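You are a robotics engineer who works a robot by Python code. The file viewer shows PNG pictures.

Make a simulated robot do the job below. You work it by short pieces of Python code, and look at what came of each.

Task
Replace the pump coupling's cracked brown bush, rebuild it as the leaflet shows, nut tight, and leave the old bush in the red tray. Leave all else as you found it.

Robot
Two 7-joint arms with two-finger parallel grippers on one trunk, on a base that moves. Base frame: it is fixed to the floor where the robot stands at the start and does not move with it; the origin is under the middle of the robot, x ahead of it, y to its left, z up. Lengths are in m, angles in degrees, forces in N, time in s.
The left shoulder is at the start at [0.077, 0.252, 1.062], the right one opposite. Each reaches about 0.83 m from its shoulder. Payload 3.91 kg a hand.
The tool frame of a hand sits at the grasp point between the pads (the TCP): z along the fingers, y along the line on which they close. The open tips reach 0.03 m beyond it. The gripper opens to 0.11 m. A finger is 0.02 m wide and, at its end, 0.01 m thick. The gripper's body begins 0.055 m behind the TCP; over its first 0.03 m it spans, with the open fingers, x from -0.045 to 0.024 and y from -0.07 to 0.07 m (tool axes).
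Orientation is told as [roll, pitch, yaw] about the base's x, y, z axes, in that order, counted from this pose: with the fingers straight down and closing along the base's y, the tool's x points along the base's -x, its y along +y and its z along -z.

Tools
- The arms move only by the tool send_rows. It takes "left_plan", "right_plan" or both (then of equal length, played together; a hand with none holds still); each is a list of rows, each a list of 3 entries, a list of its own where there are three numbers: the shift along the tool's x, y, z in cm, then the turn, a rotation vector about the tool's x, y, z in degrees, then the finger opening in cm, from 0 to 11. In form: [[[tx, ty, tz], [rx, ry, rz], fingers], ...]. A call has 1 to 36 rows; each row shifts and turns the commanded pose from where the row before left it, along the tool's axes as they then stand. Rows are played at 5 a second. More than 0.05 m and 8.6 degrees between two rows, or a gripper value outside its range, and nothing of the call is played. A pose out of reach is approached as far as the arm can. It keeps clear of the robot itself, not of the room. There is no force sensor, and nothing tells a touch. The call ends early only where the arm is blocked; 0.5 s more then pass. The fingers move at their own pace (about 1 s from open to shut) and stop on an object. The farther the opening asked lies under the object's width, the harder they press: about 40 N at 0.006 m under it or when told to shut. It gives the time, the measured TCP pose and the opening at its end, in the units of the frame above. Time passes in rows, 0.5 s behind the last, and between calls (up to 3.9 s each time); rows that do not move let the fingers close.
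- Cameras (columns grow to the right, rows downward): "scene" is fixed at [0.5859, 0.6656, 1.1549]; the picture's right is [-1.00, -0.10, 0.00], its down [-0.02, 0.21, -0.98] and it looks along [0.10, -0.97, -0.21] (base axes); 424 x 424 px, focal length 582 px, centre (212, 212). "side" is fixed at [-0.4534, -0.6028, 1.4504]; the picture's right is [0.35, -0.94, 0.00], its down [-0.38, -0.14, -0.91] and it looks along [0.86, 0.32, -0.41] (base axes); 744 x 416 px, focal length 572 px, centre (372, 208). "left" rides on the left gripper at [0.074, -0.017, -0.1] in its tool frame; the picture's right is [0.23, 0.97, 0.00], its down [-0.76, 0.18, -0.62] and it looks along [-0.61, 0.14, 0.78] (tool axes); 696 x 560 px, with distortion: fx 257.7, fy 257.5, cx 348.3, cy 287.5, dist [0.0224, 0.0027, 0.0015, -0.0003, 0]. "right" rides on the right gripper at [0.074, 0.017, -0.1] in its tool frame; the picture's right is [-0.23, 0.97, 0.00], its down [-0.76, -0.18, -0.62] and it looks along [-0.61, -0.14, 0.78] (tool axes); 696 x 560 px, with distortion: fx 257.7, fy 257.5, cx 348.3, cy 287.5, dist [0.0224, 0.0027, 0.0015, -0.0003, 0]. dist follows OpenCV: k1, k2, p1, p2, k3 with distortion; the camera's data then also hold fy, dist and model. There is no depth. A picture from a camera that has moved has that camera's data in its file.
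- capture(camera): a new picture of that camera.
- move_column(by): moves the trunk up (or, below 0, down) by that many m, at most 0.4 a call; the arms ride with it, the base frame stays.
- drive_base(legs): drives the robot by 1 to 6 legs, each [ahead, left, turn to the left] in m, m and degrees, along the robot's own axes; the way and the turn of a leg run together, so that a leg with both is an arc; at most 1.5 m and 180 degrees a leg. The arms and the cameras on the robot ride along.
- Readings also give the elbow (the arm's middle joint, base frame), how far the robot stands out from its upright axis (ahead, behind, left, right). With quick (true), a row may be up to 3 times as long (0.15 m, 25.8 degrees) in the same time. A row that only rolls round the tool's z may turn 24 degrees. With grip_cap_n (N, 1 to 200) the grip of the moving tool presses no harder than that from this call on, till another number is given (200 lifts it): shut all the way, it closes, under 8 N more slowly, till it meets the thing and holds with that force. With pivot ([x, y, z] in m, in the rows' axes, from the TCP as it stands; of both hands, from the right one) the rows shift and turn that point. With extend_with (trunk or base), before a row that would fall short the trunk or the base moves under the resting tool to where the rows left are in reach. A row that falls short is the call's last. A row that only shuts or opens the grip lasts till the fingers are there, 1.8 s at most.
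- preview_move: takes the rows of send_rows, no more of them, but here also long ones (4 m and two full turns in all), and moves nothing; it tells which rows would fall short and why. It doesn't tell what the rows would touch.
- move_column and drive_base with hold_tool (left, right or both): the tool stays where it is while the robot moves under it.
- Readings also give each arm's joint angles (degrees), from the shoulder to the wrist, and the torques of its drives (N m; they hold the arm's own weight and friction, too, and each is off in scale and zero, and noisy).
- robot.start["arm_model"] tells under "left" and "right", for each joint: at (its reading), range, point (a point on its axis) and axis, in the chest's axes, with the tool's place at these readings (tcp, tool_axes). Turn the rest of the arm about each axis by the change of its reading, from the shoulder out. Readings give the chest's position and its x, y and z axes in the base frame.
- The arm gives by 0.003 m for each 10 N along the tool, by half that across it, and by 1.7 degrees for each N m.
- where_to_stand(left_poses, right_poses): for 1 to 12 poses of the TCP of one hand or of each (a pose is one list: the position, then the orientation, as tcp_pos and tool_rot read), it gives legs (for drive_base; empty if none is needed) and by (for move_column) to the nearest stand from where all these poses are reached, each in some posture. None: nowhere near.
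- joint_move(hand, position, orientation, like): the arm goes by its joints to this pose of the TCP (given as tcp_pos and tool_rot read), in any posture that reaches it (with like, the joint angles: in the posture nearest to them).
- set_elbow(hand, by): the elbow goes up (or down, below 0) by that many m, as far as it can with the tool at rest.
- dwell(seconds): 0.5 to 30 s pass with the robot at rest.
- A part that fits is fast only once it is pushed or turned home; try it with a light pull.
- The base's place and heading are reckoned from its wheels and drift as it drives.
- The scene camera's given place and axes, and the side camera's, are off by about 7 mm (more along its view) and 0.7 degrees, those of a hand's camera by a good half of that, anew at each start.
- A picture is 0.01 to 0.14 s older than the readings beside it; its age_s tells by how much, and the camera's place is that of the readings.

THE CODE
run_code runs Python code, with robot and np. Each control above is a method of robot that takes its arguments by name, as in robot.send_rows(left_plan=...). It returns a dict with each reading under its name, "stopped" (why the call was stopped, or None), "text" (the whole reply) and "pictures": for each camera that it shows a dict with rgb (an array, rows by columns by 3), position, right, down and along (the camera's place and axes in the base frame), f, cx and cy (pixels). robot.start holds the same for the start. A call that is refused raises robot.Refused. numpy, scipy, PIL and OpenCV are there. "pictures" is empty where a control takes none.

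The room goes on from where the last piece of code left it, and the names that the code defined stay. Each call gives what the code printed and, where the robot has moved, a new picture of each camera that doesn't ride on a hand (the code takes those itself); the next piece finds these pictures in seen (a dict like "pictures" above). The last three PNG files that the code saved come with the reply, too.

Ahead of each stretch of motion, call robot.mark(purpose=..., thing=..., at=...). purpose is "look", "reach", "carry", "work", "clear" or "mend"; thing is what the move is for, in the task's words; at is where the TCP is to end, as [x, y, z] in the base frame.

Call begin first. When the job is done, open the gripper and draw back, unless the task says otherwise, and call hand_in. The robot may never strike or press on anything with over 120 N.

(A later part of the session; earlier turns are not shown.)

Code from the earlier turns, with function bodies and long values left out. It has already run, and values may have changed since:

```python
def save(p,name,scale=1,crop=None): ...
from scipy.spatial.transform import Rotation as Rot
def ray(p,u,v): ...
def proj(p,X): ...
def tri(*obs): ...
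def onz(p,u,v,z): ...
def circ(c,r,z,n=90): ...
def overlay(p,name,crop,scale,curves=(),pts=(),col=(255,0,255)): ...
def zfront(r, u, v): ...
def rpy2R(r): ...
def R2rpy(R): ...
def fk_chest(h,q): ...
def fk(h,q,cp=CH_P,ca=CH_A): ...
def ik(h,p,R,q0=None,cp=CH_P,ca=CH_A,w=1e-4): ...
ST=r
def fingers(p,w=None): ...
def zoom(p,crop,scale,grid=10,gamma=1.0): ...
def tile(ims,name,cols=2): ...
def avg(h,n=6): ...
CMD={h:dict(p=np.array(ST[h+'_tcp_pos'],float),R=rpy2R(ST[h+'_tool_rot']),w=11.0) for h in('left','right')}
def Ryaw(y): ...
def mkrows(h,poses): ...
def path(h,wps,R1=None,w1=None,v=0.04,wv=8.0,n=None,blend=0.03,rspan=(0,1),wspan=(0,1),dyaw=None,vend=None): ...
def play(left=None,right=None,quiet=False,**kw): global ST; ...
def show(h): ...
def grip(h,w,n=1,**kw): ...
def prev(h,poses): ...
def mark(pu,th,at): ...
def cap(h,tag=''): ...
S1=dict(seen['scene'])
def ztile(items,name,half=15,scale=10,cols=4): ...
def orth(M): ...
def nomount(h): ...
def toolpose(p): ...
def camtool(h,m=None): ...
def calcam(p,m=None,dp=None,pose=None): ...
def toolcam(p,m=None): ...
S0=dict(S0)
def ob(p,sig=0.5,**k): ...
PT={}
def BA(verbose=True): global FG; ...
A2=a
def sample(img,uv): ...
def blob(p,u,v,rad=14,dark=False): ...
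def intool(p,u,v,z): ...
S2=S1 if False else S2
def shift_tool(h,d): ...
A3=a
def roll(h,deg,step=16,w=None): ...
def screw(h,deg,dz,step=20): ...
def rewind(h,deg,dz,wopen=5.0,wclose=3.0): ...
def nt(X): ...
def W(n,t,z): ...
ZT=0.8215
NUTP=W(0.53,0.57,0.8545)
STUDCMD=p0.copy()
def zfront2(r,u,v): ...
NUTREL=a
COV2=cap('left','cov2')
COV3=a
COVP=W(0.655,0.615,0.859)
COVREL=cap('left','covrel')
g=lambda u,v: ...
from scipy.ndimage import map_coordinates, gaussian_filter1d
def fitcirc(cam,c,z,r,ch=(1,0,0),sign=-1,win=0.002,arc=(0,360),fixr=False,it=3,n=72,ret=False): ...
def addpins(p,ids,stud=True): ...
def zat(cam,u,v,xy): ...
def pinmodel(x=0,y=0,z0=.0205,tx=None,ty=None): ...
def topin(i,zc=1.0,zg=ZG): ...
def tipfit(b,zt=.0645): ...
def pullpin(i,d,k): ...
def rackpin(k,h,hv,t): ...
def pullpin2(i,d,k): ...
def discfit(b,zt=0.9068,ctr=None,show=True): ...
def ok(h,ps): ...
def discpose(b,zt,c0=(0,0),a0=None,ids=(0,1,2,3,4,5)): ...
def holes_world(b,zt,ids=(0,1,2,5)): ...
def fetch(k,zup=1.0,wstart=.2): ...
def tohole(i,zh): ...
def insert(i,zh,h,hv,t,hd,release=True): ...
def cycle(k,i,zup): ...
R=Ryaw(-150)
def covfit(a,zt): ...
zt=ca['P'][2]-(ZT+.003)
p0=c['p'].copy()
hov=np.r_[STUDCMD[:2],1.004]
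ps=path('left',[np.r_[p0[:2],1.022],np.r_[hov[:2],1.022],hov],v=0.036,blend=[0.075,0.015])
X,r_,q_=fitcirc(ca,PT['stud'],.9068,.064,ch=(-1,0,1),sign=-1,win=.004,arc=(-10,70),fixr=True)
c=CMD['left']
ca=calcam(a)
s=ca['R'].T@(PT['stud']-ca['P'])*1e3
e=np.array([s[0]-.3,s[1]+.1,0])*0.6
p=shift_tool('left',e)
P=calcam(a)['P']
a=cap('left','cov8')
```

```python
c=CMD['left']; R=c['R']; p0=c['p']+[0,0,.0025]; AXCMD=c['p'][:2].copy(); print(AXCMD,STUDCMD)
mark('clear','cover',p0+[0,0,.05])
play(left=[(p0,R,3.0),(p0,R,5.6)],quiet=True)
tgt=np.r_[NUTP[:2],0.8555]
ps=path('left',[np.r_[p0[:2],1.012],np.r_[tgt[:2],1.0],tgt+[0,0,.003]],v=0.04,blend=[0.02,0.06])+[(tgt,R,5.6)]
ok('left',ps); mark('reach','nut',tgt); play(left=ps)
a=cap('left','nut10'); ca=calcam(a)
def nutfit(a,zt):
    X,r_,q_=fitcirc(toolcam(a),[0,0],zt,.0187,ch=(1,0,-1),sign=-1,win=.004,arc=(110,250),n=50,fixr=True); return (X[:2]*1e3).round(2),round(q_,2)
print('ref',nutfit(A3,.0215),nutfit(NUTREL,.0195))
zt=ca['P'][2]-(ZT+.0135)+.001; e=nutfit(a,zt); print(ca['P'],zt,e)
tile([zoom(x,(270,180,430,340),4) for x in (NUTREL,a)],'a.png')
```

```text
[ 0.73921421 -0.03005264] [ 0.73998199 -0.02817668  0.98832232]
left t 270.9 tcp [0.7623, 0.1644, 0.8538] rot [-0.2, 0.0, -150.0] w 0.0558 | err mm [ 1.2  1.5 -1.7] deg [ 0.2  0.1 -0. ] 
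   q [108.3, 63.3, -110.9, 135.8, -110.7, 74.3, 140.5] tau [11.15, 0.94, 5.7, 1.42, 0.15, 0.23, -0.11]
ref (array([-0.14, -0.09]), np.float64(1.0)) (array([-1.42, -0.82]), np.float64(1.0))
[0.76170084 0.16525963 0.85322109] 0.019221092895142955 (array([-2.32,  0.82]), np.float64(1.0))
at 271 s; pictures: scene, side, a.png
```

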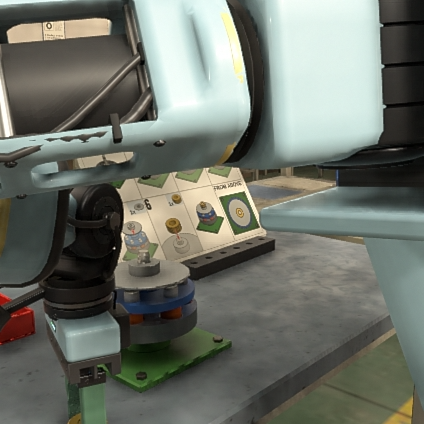

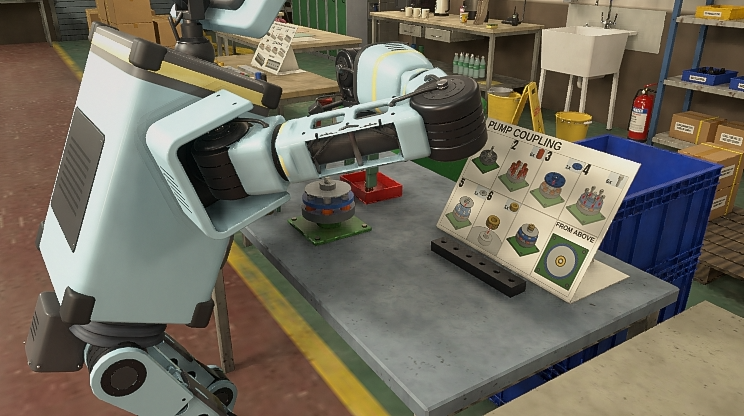

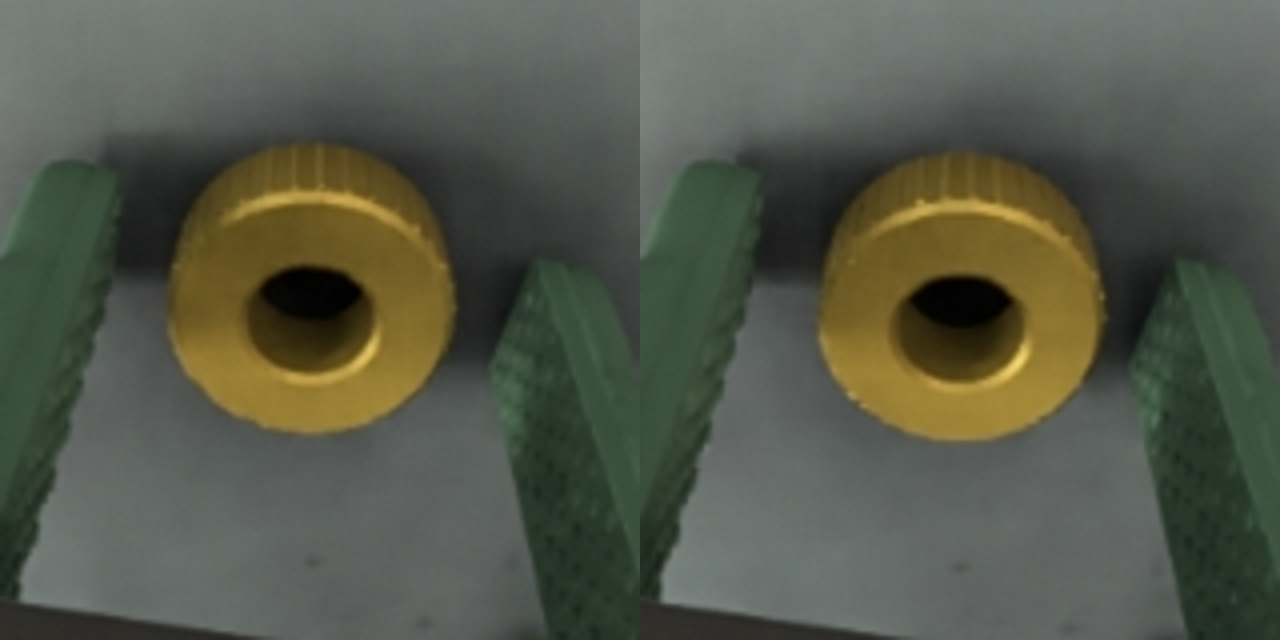

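```python
c=CMD['left']; R=c['R']; p0=shift_tool('left',[-1.9,0.6,-0.8])
play(left=[(p0,R,4.6),(p0,R,3.0)])
a=cap('left','nut11'); zn=calcam(a)['P'][2]-(ZT+.0135); e=nutfit(a,zn+.001); print(zn,e); N11=a
hov=np.r_[(AXCMD+STUDCMD[:2])/2,0.997]
ps=path('left',[np.r_[p0[:2],1.012],np.r_[hov[:2],1.012],hov],Ryaw(-134.5),v=0.036,blend=[0.07,0.012],rspan=(.3,.9))
ok('left',ps); mark('carry','nut',hov); play(left=ps)
a=cap('left','nut12'); ca=calcam(a); s=ca['R'].T@(PT['stud']-ca['P'])*1e3; print(nutfit(a,zn+.001),'stud in tool',s)
X,r_,q_=fitcirc(ca,PT['stud'],.9265,.0574,ch=(1,0,0),sign=-1,win=.004,arc=(-60,150)); print('cover seen',(X-PT['stud'])[:2]*1e3,r_,q_)
tile([zoom(x,(270,170,430,330),4) for x in (N11,a)],'a.png'); save(cap('scene'),'b.png',8,(90,200,200,300))
```

```text
left t 272.0 tcp [0.7619, 0.1619, 0.8561] rot [-0.2, 0.0, -150.0] w 0.0367 | err mm [ 2.2  0.4 -0.2] deg [ 0.2  0.1 -0. ] 
   q [108.3, 62.8, -110.6, 135.8, -110.4, 74.6, 141.0] tau [11.41, 0.5, 6.31, 1.04, 0.09, 0.26, -0.07]
0.020644262556423043 (array([-0.86,  0.11]), np.float64(0.98))
left t 274.9 tcp [0.7414, -0.032, 0.9965] rot [0.0, 0.0, -134.8] w 0.0367 | err mm [ 1.8 -2.9 -0.5] deg [ 0.   0.  -0.3] 
   q [124.5, 29.1, -97.0, 114.0, -82.7, 84.5, 164.0] tau [15.56, 0.03, 7.4, -2.92, 0.02, 0.08, -0.16]
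(array([-0.72,  0.37]), np.float64(1.0)) stud in tool [ 0.95336614 -1.05084679 42.00513268]
cover seen [ 0.48202133 -0.05591869] 0.057520538641902416 0.9166666666666666
at 275 s; pictures: scene, side, a.png, b.png
```

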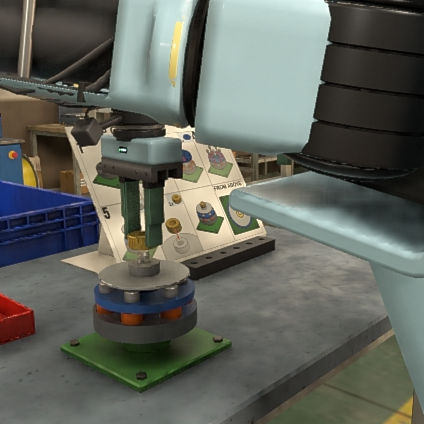

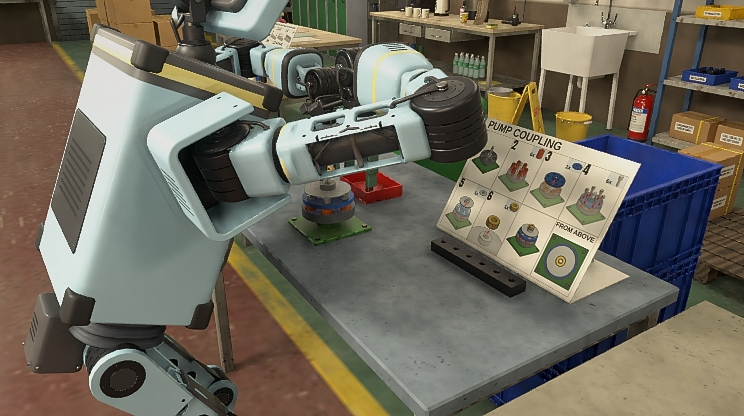

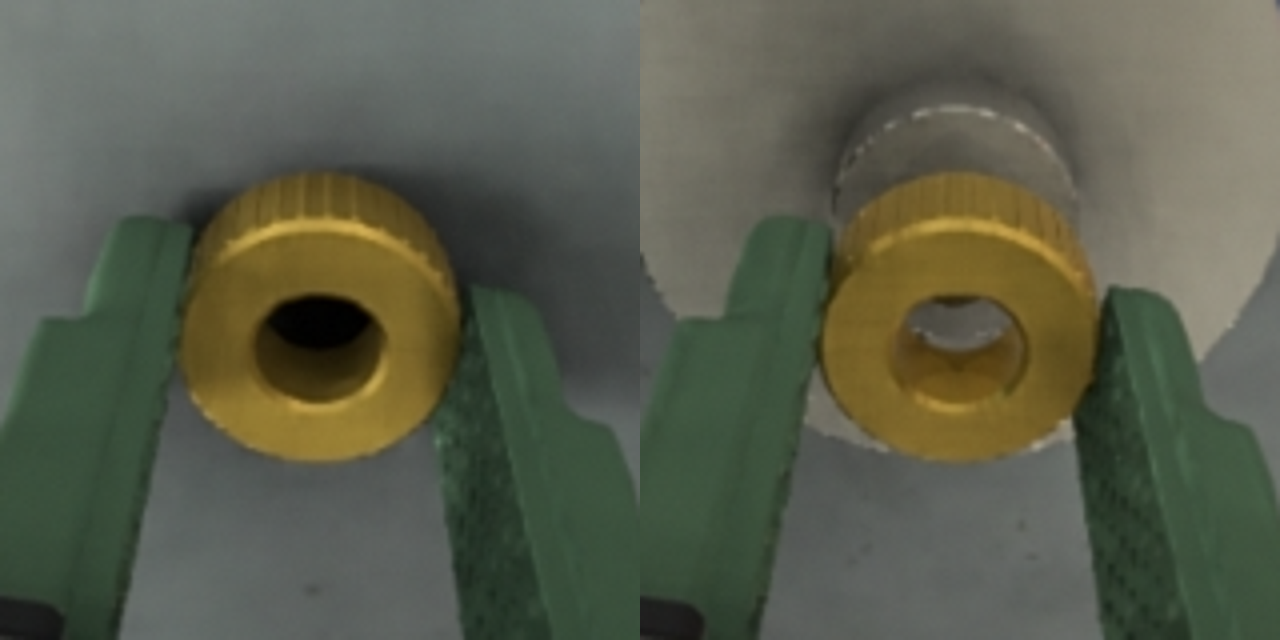

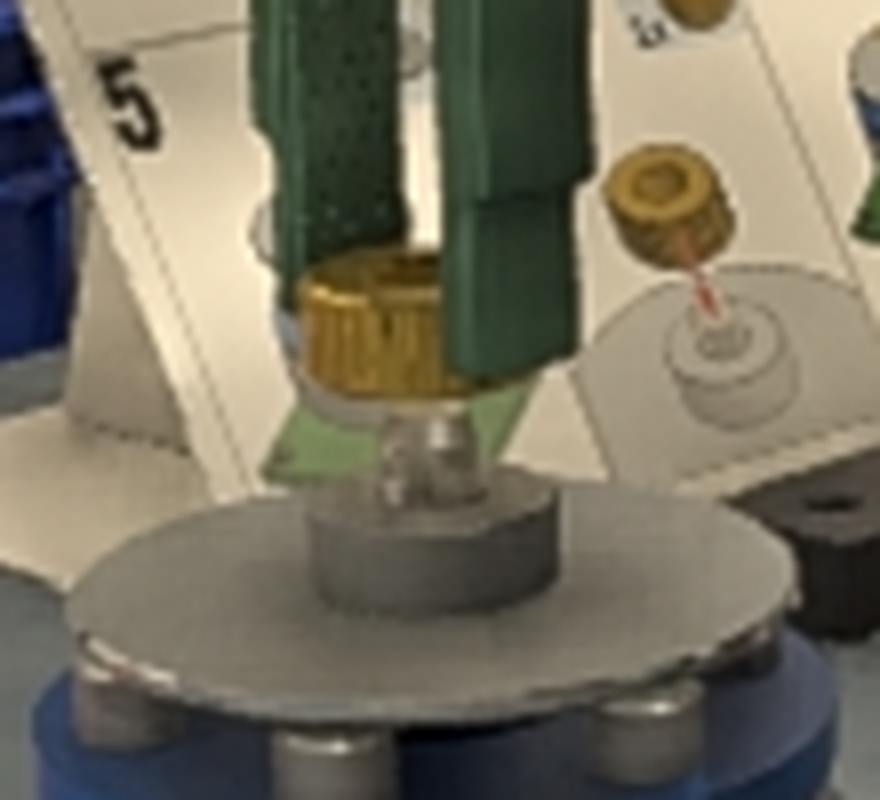

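```python
c=CMD['left']; p=shift_tool('left',[1.0,-0.8,0])
mark('carry','nut',np.r_[p[:2],0.981])
play(left=[(np.r_[p[:2],z],c['R'],3.0) for z in(.993,.989,.986,.983,.9805)])
a=cap('left','nut13'); ca=calcam(a); print(ca['P'],nutfit(a,zn+.001),ca['R'].T@(PT['stud']-ca['P'])*1e3)
save(a,'a.png',6,(300,200,400,300)); save(cap('scene'),'b.png',8,(90,200,200,300))
```

```text
left t 276.2 tcp [0.7416, -0.0315, 0.9821] rot [-0.1, -0.1, -134.8] w 0.0366 | err mm [ 1.9 -3.7  1.6] deg [-0.   0.1 -0.3] 
   q [123.1, 29.3, -98.0, 114.4, -84.5, 83.4, 164.2] tau [14.45, 1.67, 5.96, -2.88, 0.08, 0.86, -0.15]
[ 0.74133459 -0.03056992  0.98236746] (array([-0.86,  0.05]), np.float64(0.96)) [ 0.45441278 -0.47446439 27.80787724]
at 276 s; pictures: scene, side, a.png, b.png
```

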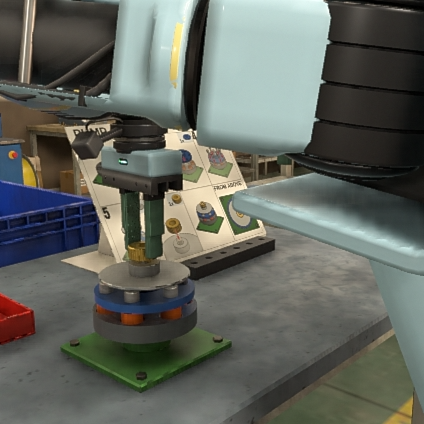

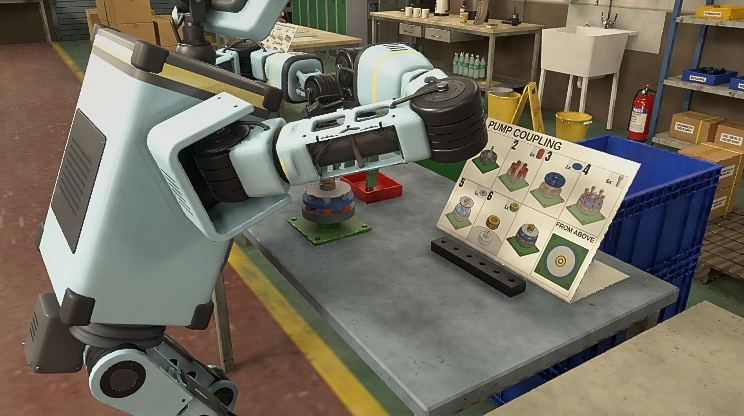

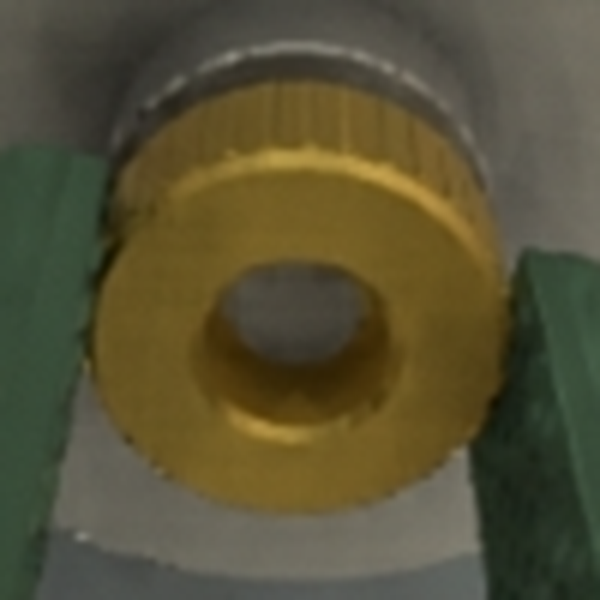

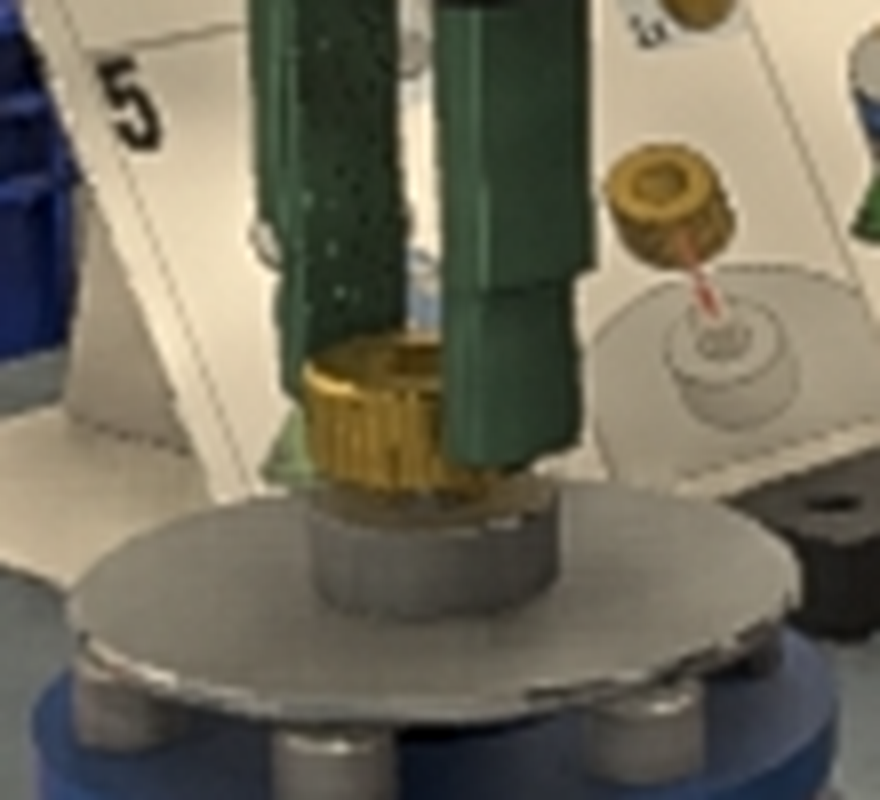

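```python
N13=a
c=CMD['left']
mark('work','nut',c['p']-[0,0,.002])
play(left=screw('left',-324,-0.0018,step=16)); TIN=324
a=cap('left','nut14'); ca=calcam(a); print(ca['P'],nutfit(a,zn+.001))
tile([zoom(x,(300,200,400,300),6) for x in (N13,a)],'a.png'); save(cap('scene'),'b.png',8,(90,200,200,300))
```

```text
left t 281.1 tcp [0.7414, -0.0302, 0.9812] rot [-0.1, -0.3, -98.6] w 0.0363 | err mm [ 1.7 -2.4  2.5] deg [-0.3  0.1 -0.1] 
   q [116.4, 29.8, -91.9, 114.4, -88.5, 88.2, -159.4] tau [13.45, 1.01, 5.59, -0.81, 0.75, 1.49, -0.18]
[ 0.74109933 -0.02986443  0.98039333] (array([-0.62,  0.24]), np.float64(0.98))
at 281 s; pictures: scene, side, a.png, b.png
```

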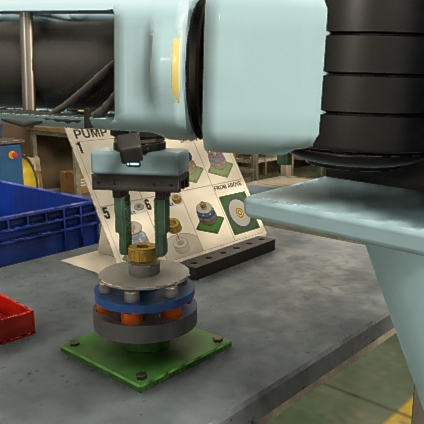

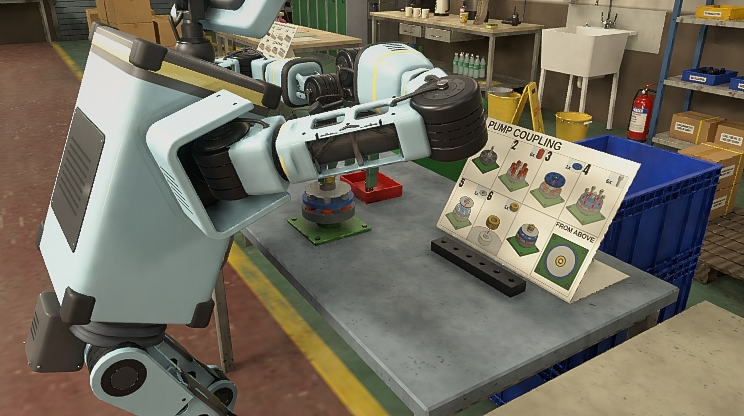

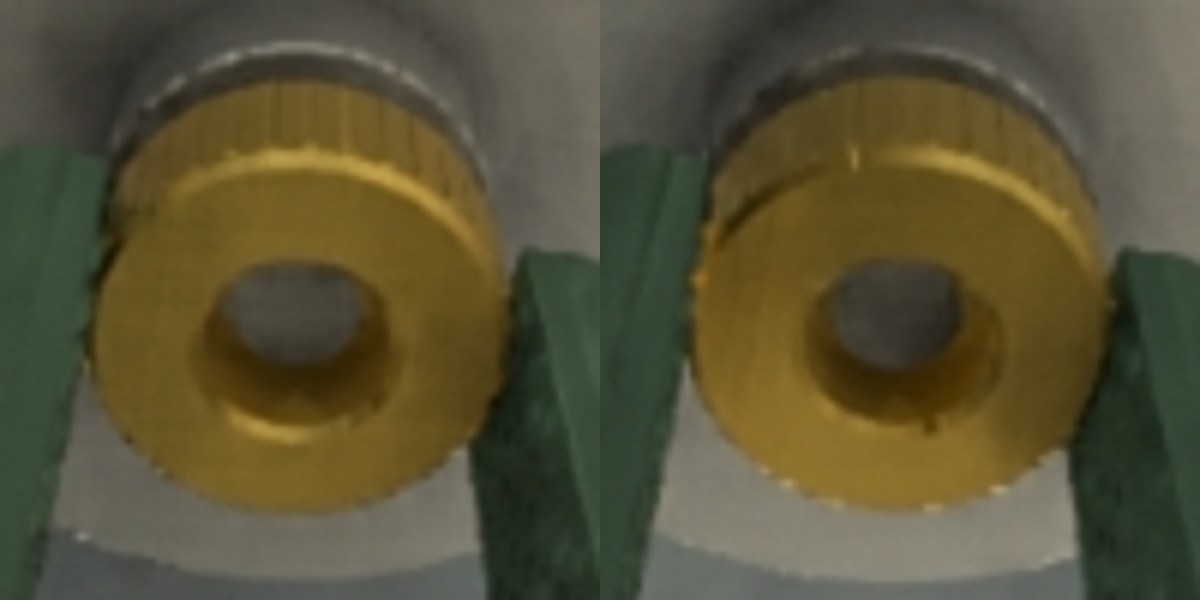

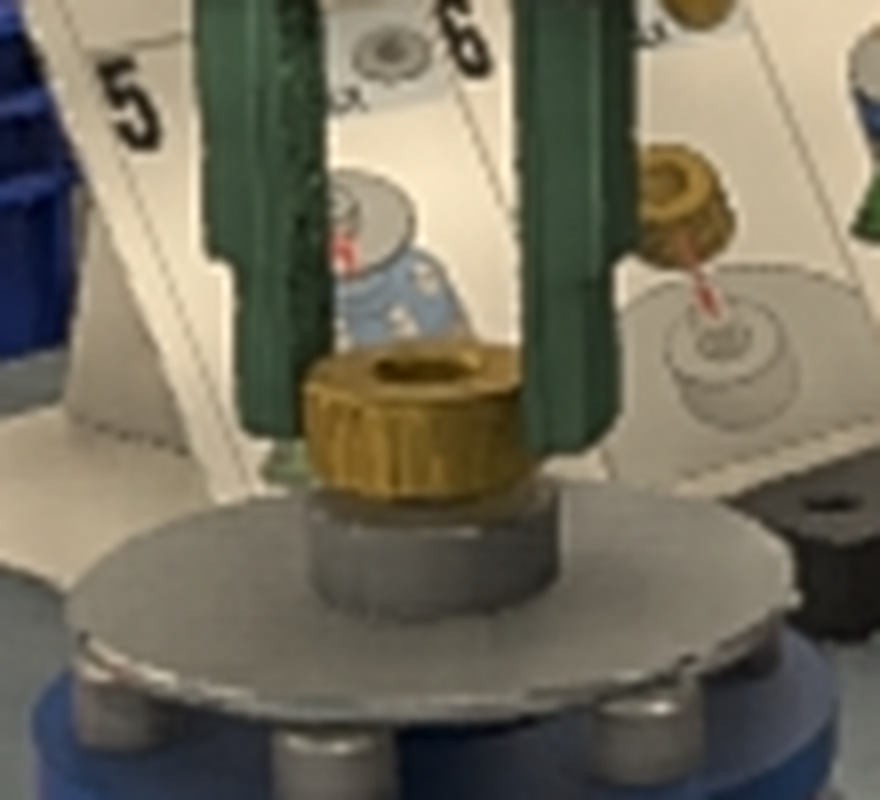

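```python
ims=[]; sc=[zoom(S2,(120,235,170,285),8)]
for k in range(2):
    mark('work','nut',CMD['left']['p']-[0,0,.0014])
    play(left=rewind('left',324,+0.0018 if k==0 else 0.0008),quiet=True)
    a=cap('left','nutA'); z0=calcam(a)['P'][2]
    play(left=screw('left',-324,-0.0022)); TIN+=324
    b=cap('left','nutB'); z1=calcam(b)['P'][2]
    print(TIN,z0,z1,CMD['left']['p'][2]); ims+=[zoom(x,(300,200,400,300),5) for x in (a,b)]
    sc.append(zoom(cap('scene'),(120,235,170,285),8))
    if ST['stopped']: break
tile(ims,'a.png'); tile(sc,'b.png',3)
```

```text
left t 290.1 tcp [0.7415, -0.0292, 0.9788] rot [-0.1, -0.1, -98.5] w 0.0362 | err mm [ 1.8 -1.4  0.5] deg [-0.1  0.1 -0. ] 
   q [117.1, 29.9, -92.2, 114.6, -87.9, 88.1, -159.3] tau [14.33, 0.31, 6.62, -0.51, 0.51, 0.77, -0.17]
648 0.9802963892802149 0.9791490224111128 0.9783000000000001
left t 298.9 tcp [0.7408, -0.0291, 0.9764] rot [-0.2, -0.2, -98.3] w 0.0363 | err mm [ 1.1 -1.3 -0.5] deg [-0.2  0.2  0.2] 
   q [117.7, 29.8, -93.0, 114.6, -87.8, 87.4, -159.1] tau [15.32, -0.09, 6.49, -1.43, 0.61, 0.82, -0.18]
972 0.9777131019692993 0.9762487516486186 0.9769000000000001
at 299 s; pictures: scene, side, a.png, b.png
```

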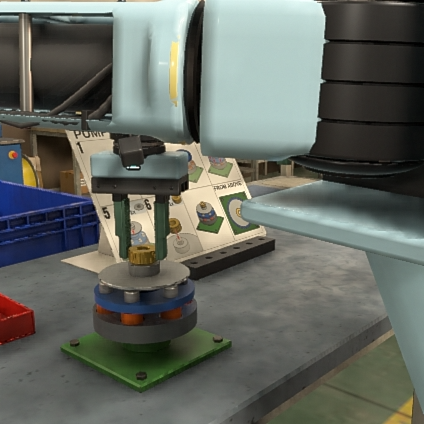

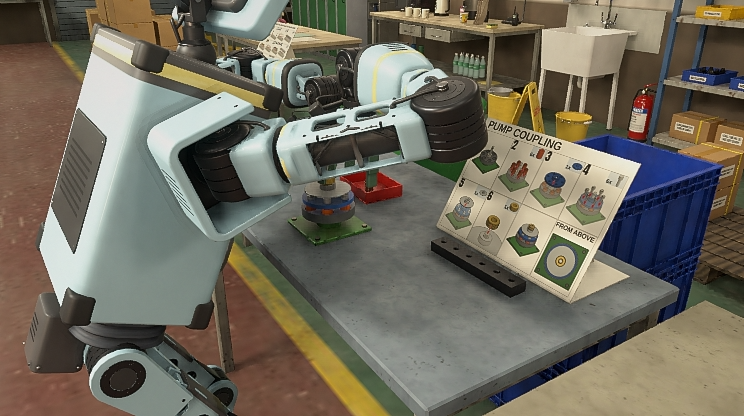

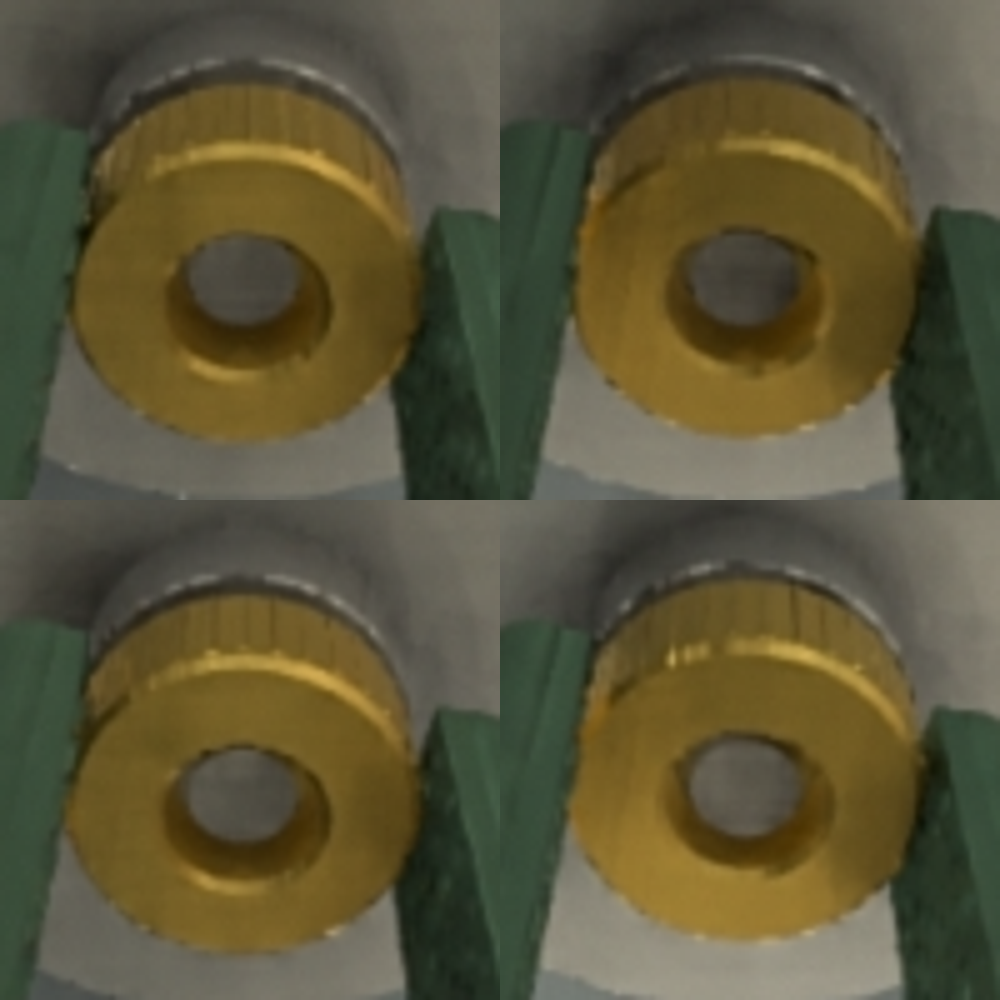

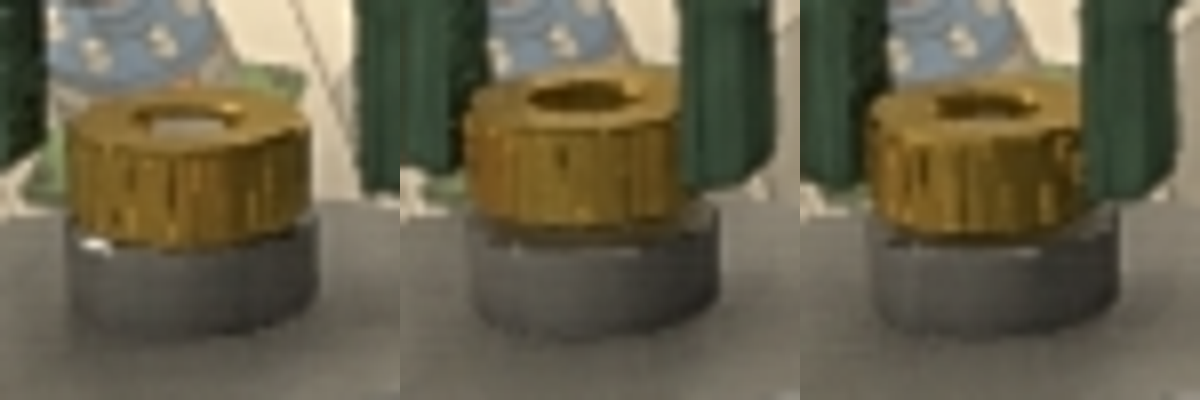

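```python
mark('work','nut',CMD['left']['p']-[0,0,.0006])
play(left=rewind('left',324,+0.0012),quiet=True)
a=cap('left','nutA'); z0=calcam(a)['P'][2]
play(left=screw('left',-324,-0.0018)); TIN+=324
b=cap('left','nutB'); z1=calcam(b)['P'][2]
print(TIN,z0,z1,CMD['left']['p'][2])
tile([zoom(x,(300,200,400,300),5) for x in (a,b,A3)],'a.png',3)
tile([zoom(S2,(120,235,170,285),10),zoom(cap('scene'),(120,235,170,285),10)],'b.png',2)
```

```text
left t 307.9 tcp [0.7401, -0.0292, 0.9765] rot [-0.1, 0.3, -98.6] w 0.0365 | err mm [ 0.4 -1.4  0.2] deg [ 0.3  0.1 -0.1] 
   q [117.2, 29.7, -92.7, 114.3, -87.9, 88.0, -159.3] tau [15.21, 1.12, 6.79, -2.39, -0.17, 0.43, -0.16]
1296 0.9778427602331858 0.976920694888952 0.9763000000000001
at 308 s; pictures: scene, side, a.png, b.png
```

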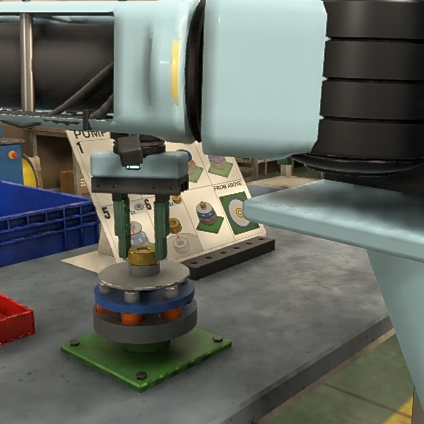

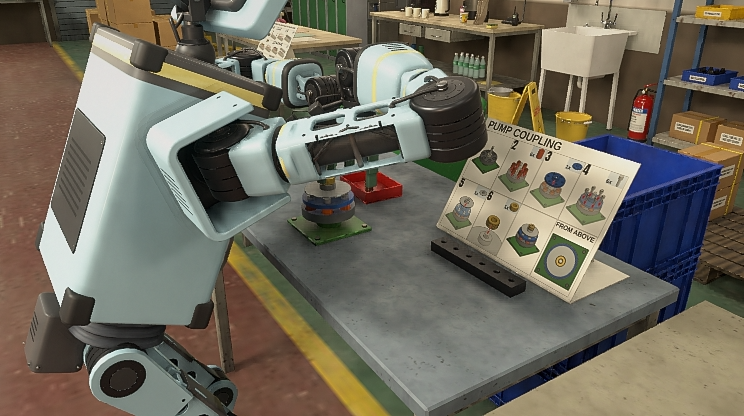

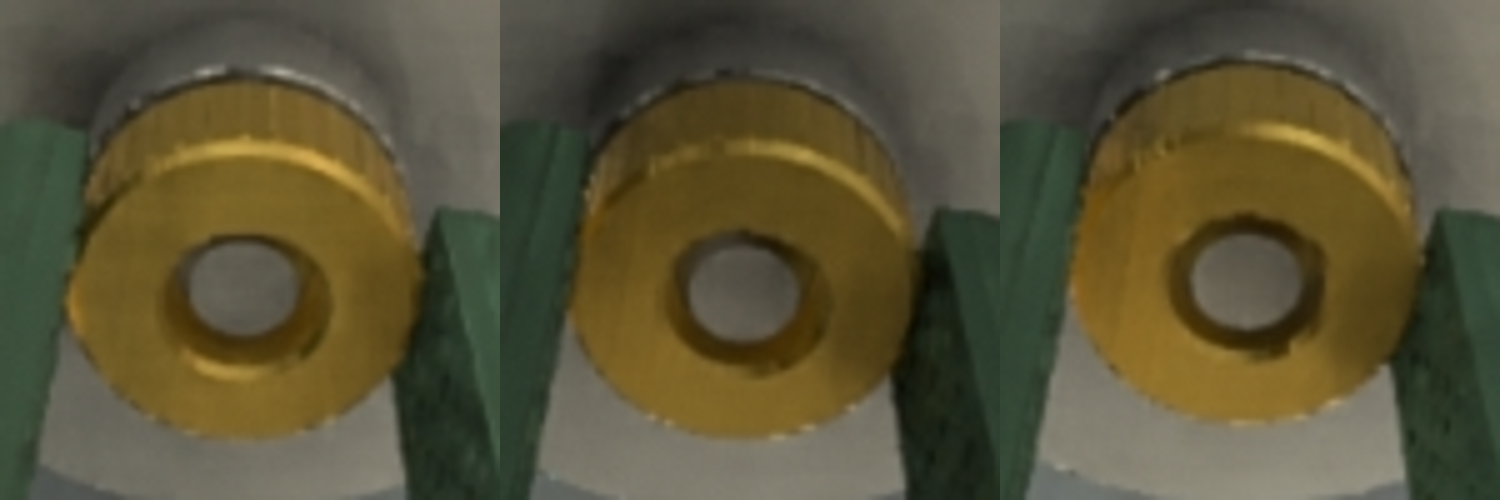

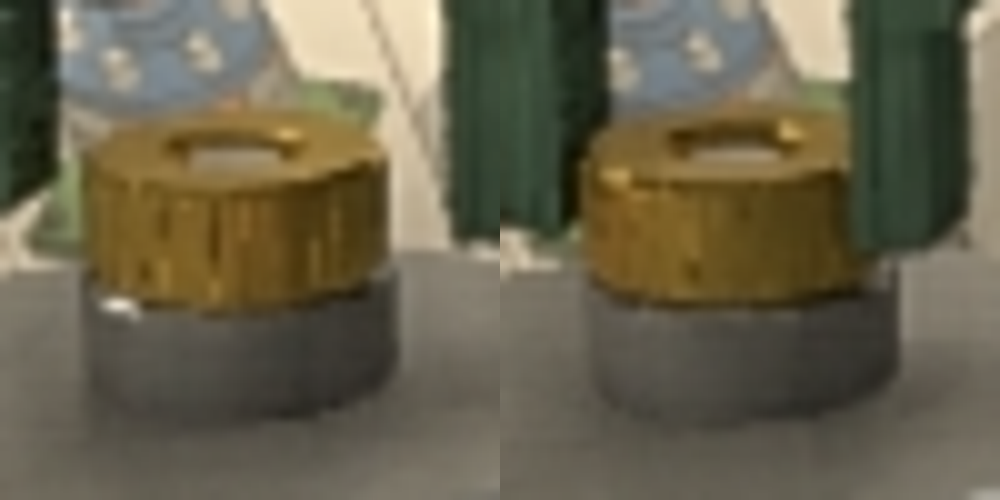

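```python
mark('work','nut',CMD['left']['p']-[0,0,.0002])
play(left=rewind('left',324,+0.0008),quiet=True)
def stat():
    e=Rot.from_matrix(rpy2R(ST['left_tool_rot'])@CMD['left']['R'].T).as_rotvec(degrees=True)[2]
    print('turned',TIN,'lag',round(e,2),'tau7',ST['left_joint torques'][6],'w',ST['left_gripper_width'],'z',ST['left_tcp_pos'][2],'q7',ST['left_joint angles'][6]); return e,ST['left_joint torques'][6]
stat()
play(left=screw('left',-130,-0.001),quiet=True); TIN+=130; e,tq=stat()
left_=324-130; ims=[zoom(cap('left'),(300,200,400,300),5)]
while left_>=30 and abs(tq)<0.5 and not ST['stopped']:
    play(left=roll('left',-32,step=11),quiet=True); TIN+=32; left_-=32; e,tq=stat()
ims.append(zoom(cap('left'),(300,200,400,300),5))
tile(ims+[zoom(A3,(300,200,400,300),5)],'a.png',3)
tile([zoom(S2,(120,235,170,285),10),zoom(cap('scene'),(120,235,170,285),10)],'b.png',2)
```

```text
turned 1296 lag -0.0 tau7 -0.08 w 0.0373 z 0.975 q7 164.7
turned 1426 lag 0.4 tau7 -0.11 w 0.0371 z 0.9758 q7 35.1
turned 1458 lag 0.3 tau7 -0.21 w 0.0368 z 0.9752 q7 3.0
turned 1490 lag 1.4 tau7 -0.84 w 0.037 z 0.9738 q7 -28.1
at 318 s; pictures: scene, side, a.png, b.png
```

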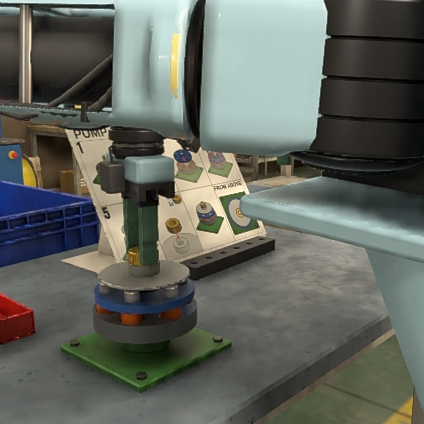

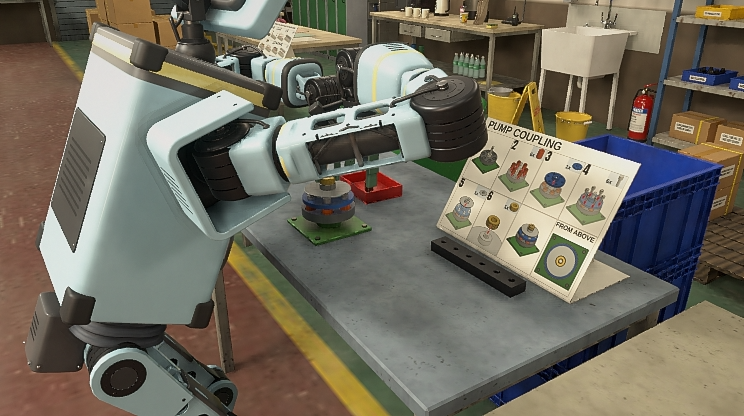

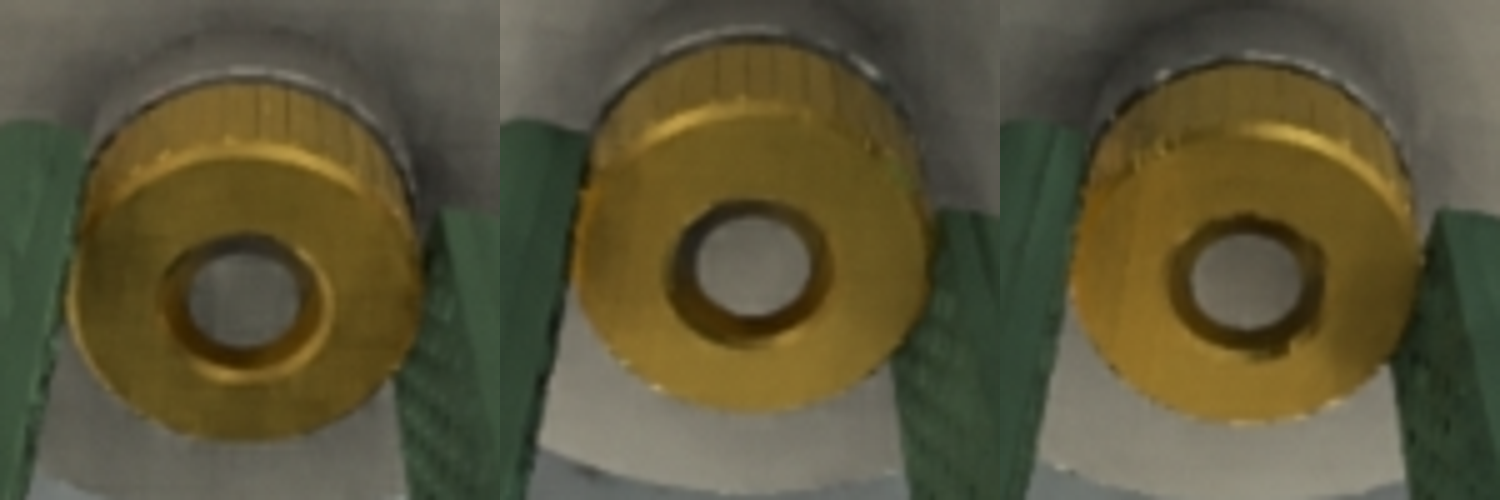

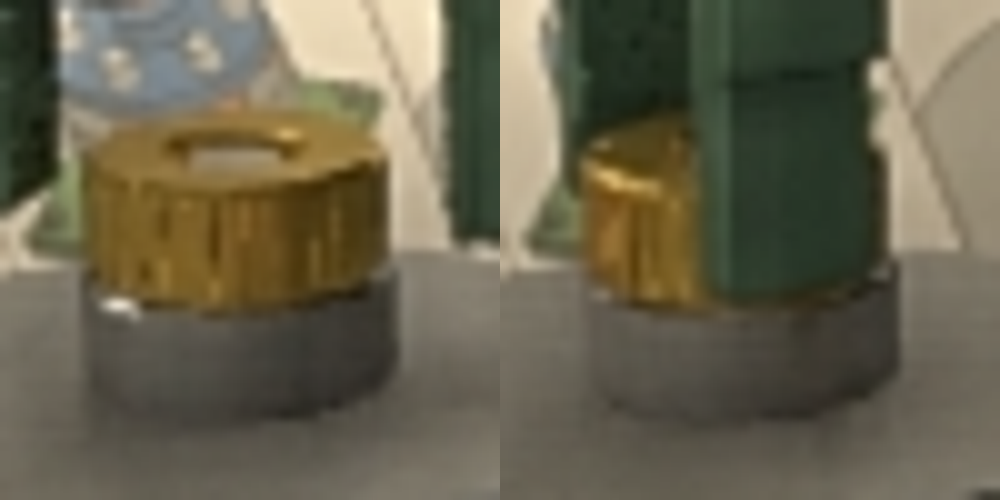

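```python
a0=cap('left'); s0=cap('scene')
play(left=roll('left',-12,step=5)); TIN+=12; stat()
a1=cap('left'); s1=cap('scene')
def unroll(a):
    """the nut's knurled side, laid out by its angle in the base frame"""
    ca=calcam(a); X,r_,q_=fitcirc(ca,PT['stud'],.9547,.0057,ch=(0,0,1),sign=-1,win=.002)
    an=np.radians(np.linspace(-110,-230,720)+360); zz=np.linspace(.9425,.9535,66)
    G=np.array([[[X[0]+.0188*np.cos(t),X[1]+.0188*np.sin(t),z] for t in an] for z in zz]).reshape(-1,3)
    uv=proj(ca,G); im=np.stack([map_coordinates(a['rgb'][...,k].astype(float),[uv[:,1]-.5,uv[:,0]-.5],order=3) for k in range(3)],1).reshape(66,720,3)
    return np.clip(im*1.6,0,255).astype(np.uint8)
u0,u1=unroll(a0),unroll(a1)
from scipy.ndimage import gaussian_filter1d as gf
def sig(u): x=u[15:50,:,0].mean(0); return gf(x,2)-gf(x,14)
x0,x1=sig(u0),sig(u1); sh=np.arange(-100,101)
cc=[np.corrcoef(x0[150:570],x1[150+k:570+k])[0,1] for k in sh]
print('nut turned by',sh[int(np.argmax(cc))]/6,'deg, corr',round(max(cc),2),' at 0:',round(cc[100],2),' at 12:',round(cc[172],2))
tile([u0,u1],'c.png',1)
tile([zoom(x,(300,200,400,300),6) for x in (a0,a1)],'a.png')
tile([zoom(x,(120,235,170,285),10) for x in (s0,s1)],'b.png',2)
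```

```text
left t 318.7 tcp [0.7419, -0.0299, 0.9756] rot [-0.3, -0.4, 19.9] w 0.0366 | err mm [ 2.2 -2.1 -0.5] deg [-0.1 -0.5  0.4] 
   q [117.9, 29.6, -94.9, 114.4, -88.3, 86.1, -40.9] tau [14.52, -0.17, 6.74, -0.95, 0.65, 0.18, -0.27]
turned 1502 lag 0.4 tau7 -0.27 w 0.0366 z 0.9756 q7 -40.9
nut turned by 0.3333333333333333 deg, corr 0.76  at 0: 0.73  at 12: 0.15
at 319 s; pictures: scene, side, c.png, a.png, b.png
```

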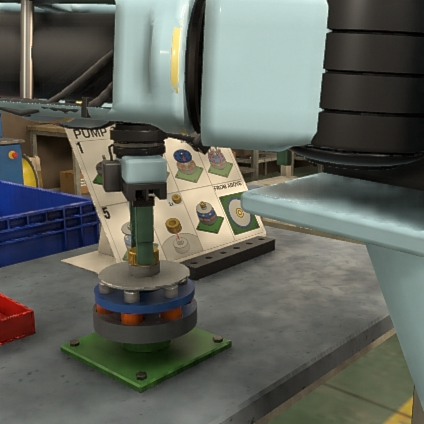

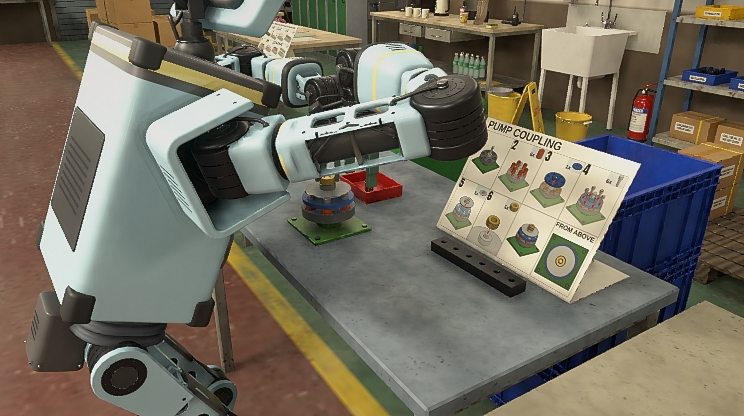

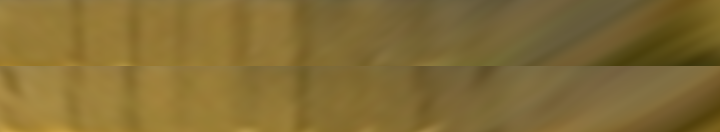

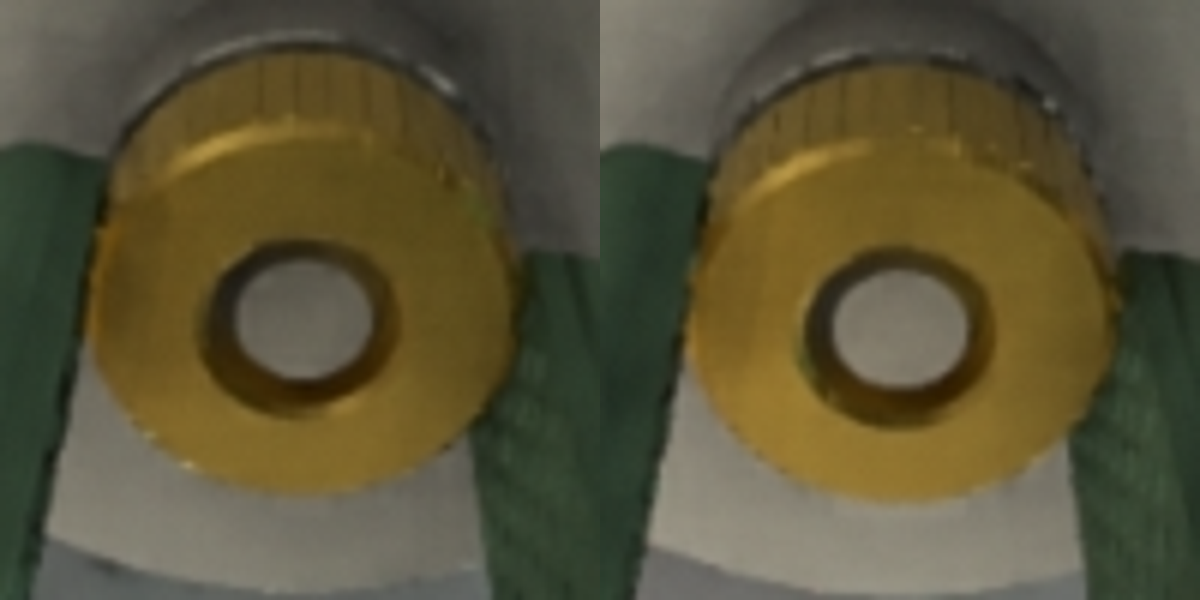

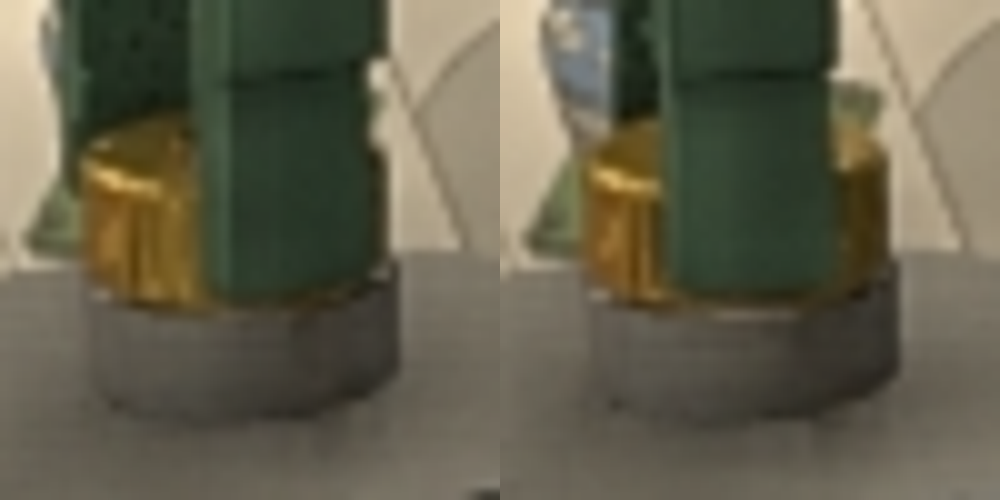

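```python
c=CMD['left']; p0=c['p'].copy(); END=W(0.56,0.56,1.12)
mark('clear','nut',END)
play(left=[(p0,c['R'],6.0)],quiet=True)
aR=cap('left','final0')
ps=path('left',[np.r_[p0[:2],1.05],END],Ryaw(-5),9.0,v=0.04,blend=0.04,rspan=(.25,1),wspan=(.2,1))
ok('left',ps); play(left=ps)
SF=cap('scene'); DF=cap('side'); aF=cap('left'); bF=cap('right')
tile([zoom(S1,(55,235,240,395),4.5),zoom(SF,(55,235,240,395),4.5)],'a.png',2)
tile([zoom(A2,(300,200,400,300),6),zoom(aR,(300,200,400,300),6),zoom(S2,(120,235,170,285),12),zoom(SF,(120,235,170,285),12)],'b.png',2)
tile([aF['rgb'],bF['rgb']],'c.png')
# height of the nut against the start, in the scene camera
def prof(S): 
    g=S['rgb'].astype(float); y=(g[...,0]-g[...,2])/(g.sum(2)+1); return y[240:275,134:154].mean(1)
from scipy.ndimage import shift as shf
for ref in (S0,S1,S2):
    r0,r1=prof(ref),prof(SF); ss=np.linspace(-1,1,81); n=lambda x:(x-x.mean())/x.std()
    print('nut lower edge shift px',ss[np.argmin([np.sum((n(shf(r1,-s,order=3,mode='nearest')[18:32])-n(r0[18:32]))**2) for s in ss])].round(3))
```

```text
left t 322.1 tcp [0.7794, 0.1359, 1.1206] rot [0.2, 0.1, -4.9] w 0.09 | err mm [-0.5 -1.6  0.6] deg [0.2 0.1 0.1] 
   q [130.8, 58.4, -79.5, 128.1, -67.1, 103.8, -77.0] tau [11.28, -1.08, 6.76, -4.02, 0.07, 0.15, -0.05]
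nut lower edge shift px 0.1
nut lower edge shift px -0.075
nut lower edge shift px -0.275
at 322 s; pictures: scene, side, a.png, b.png, c.png
```

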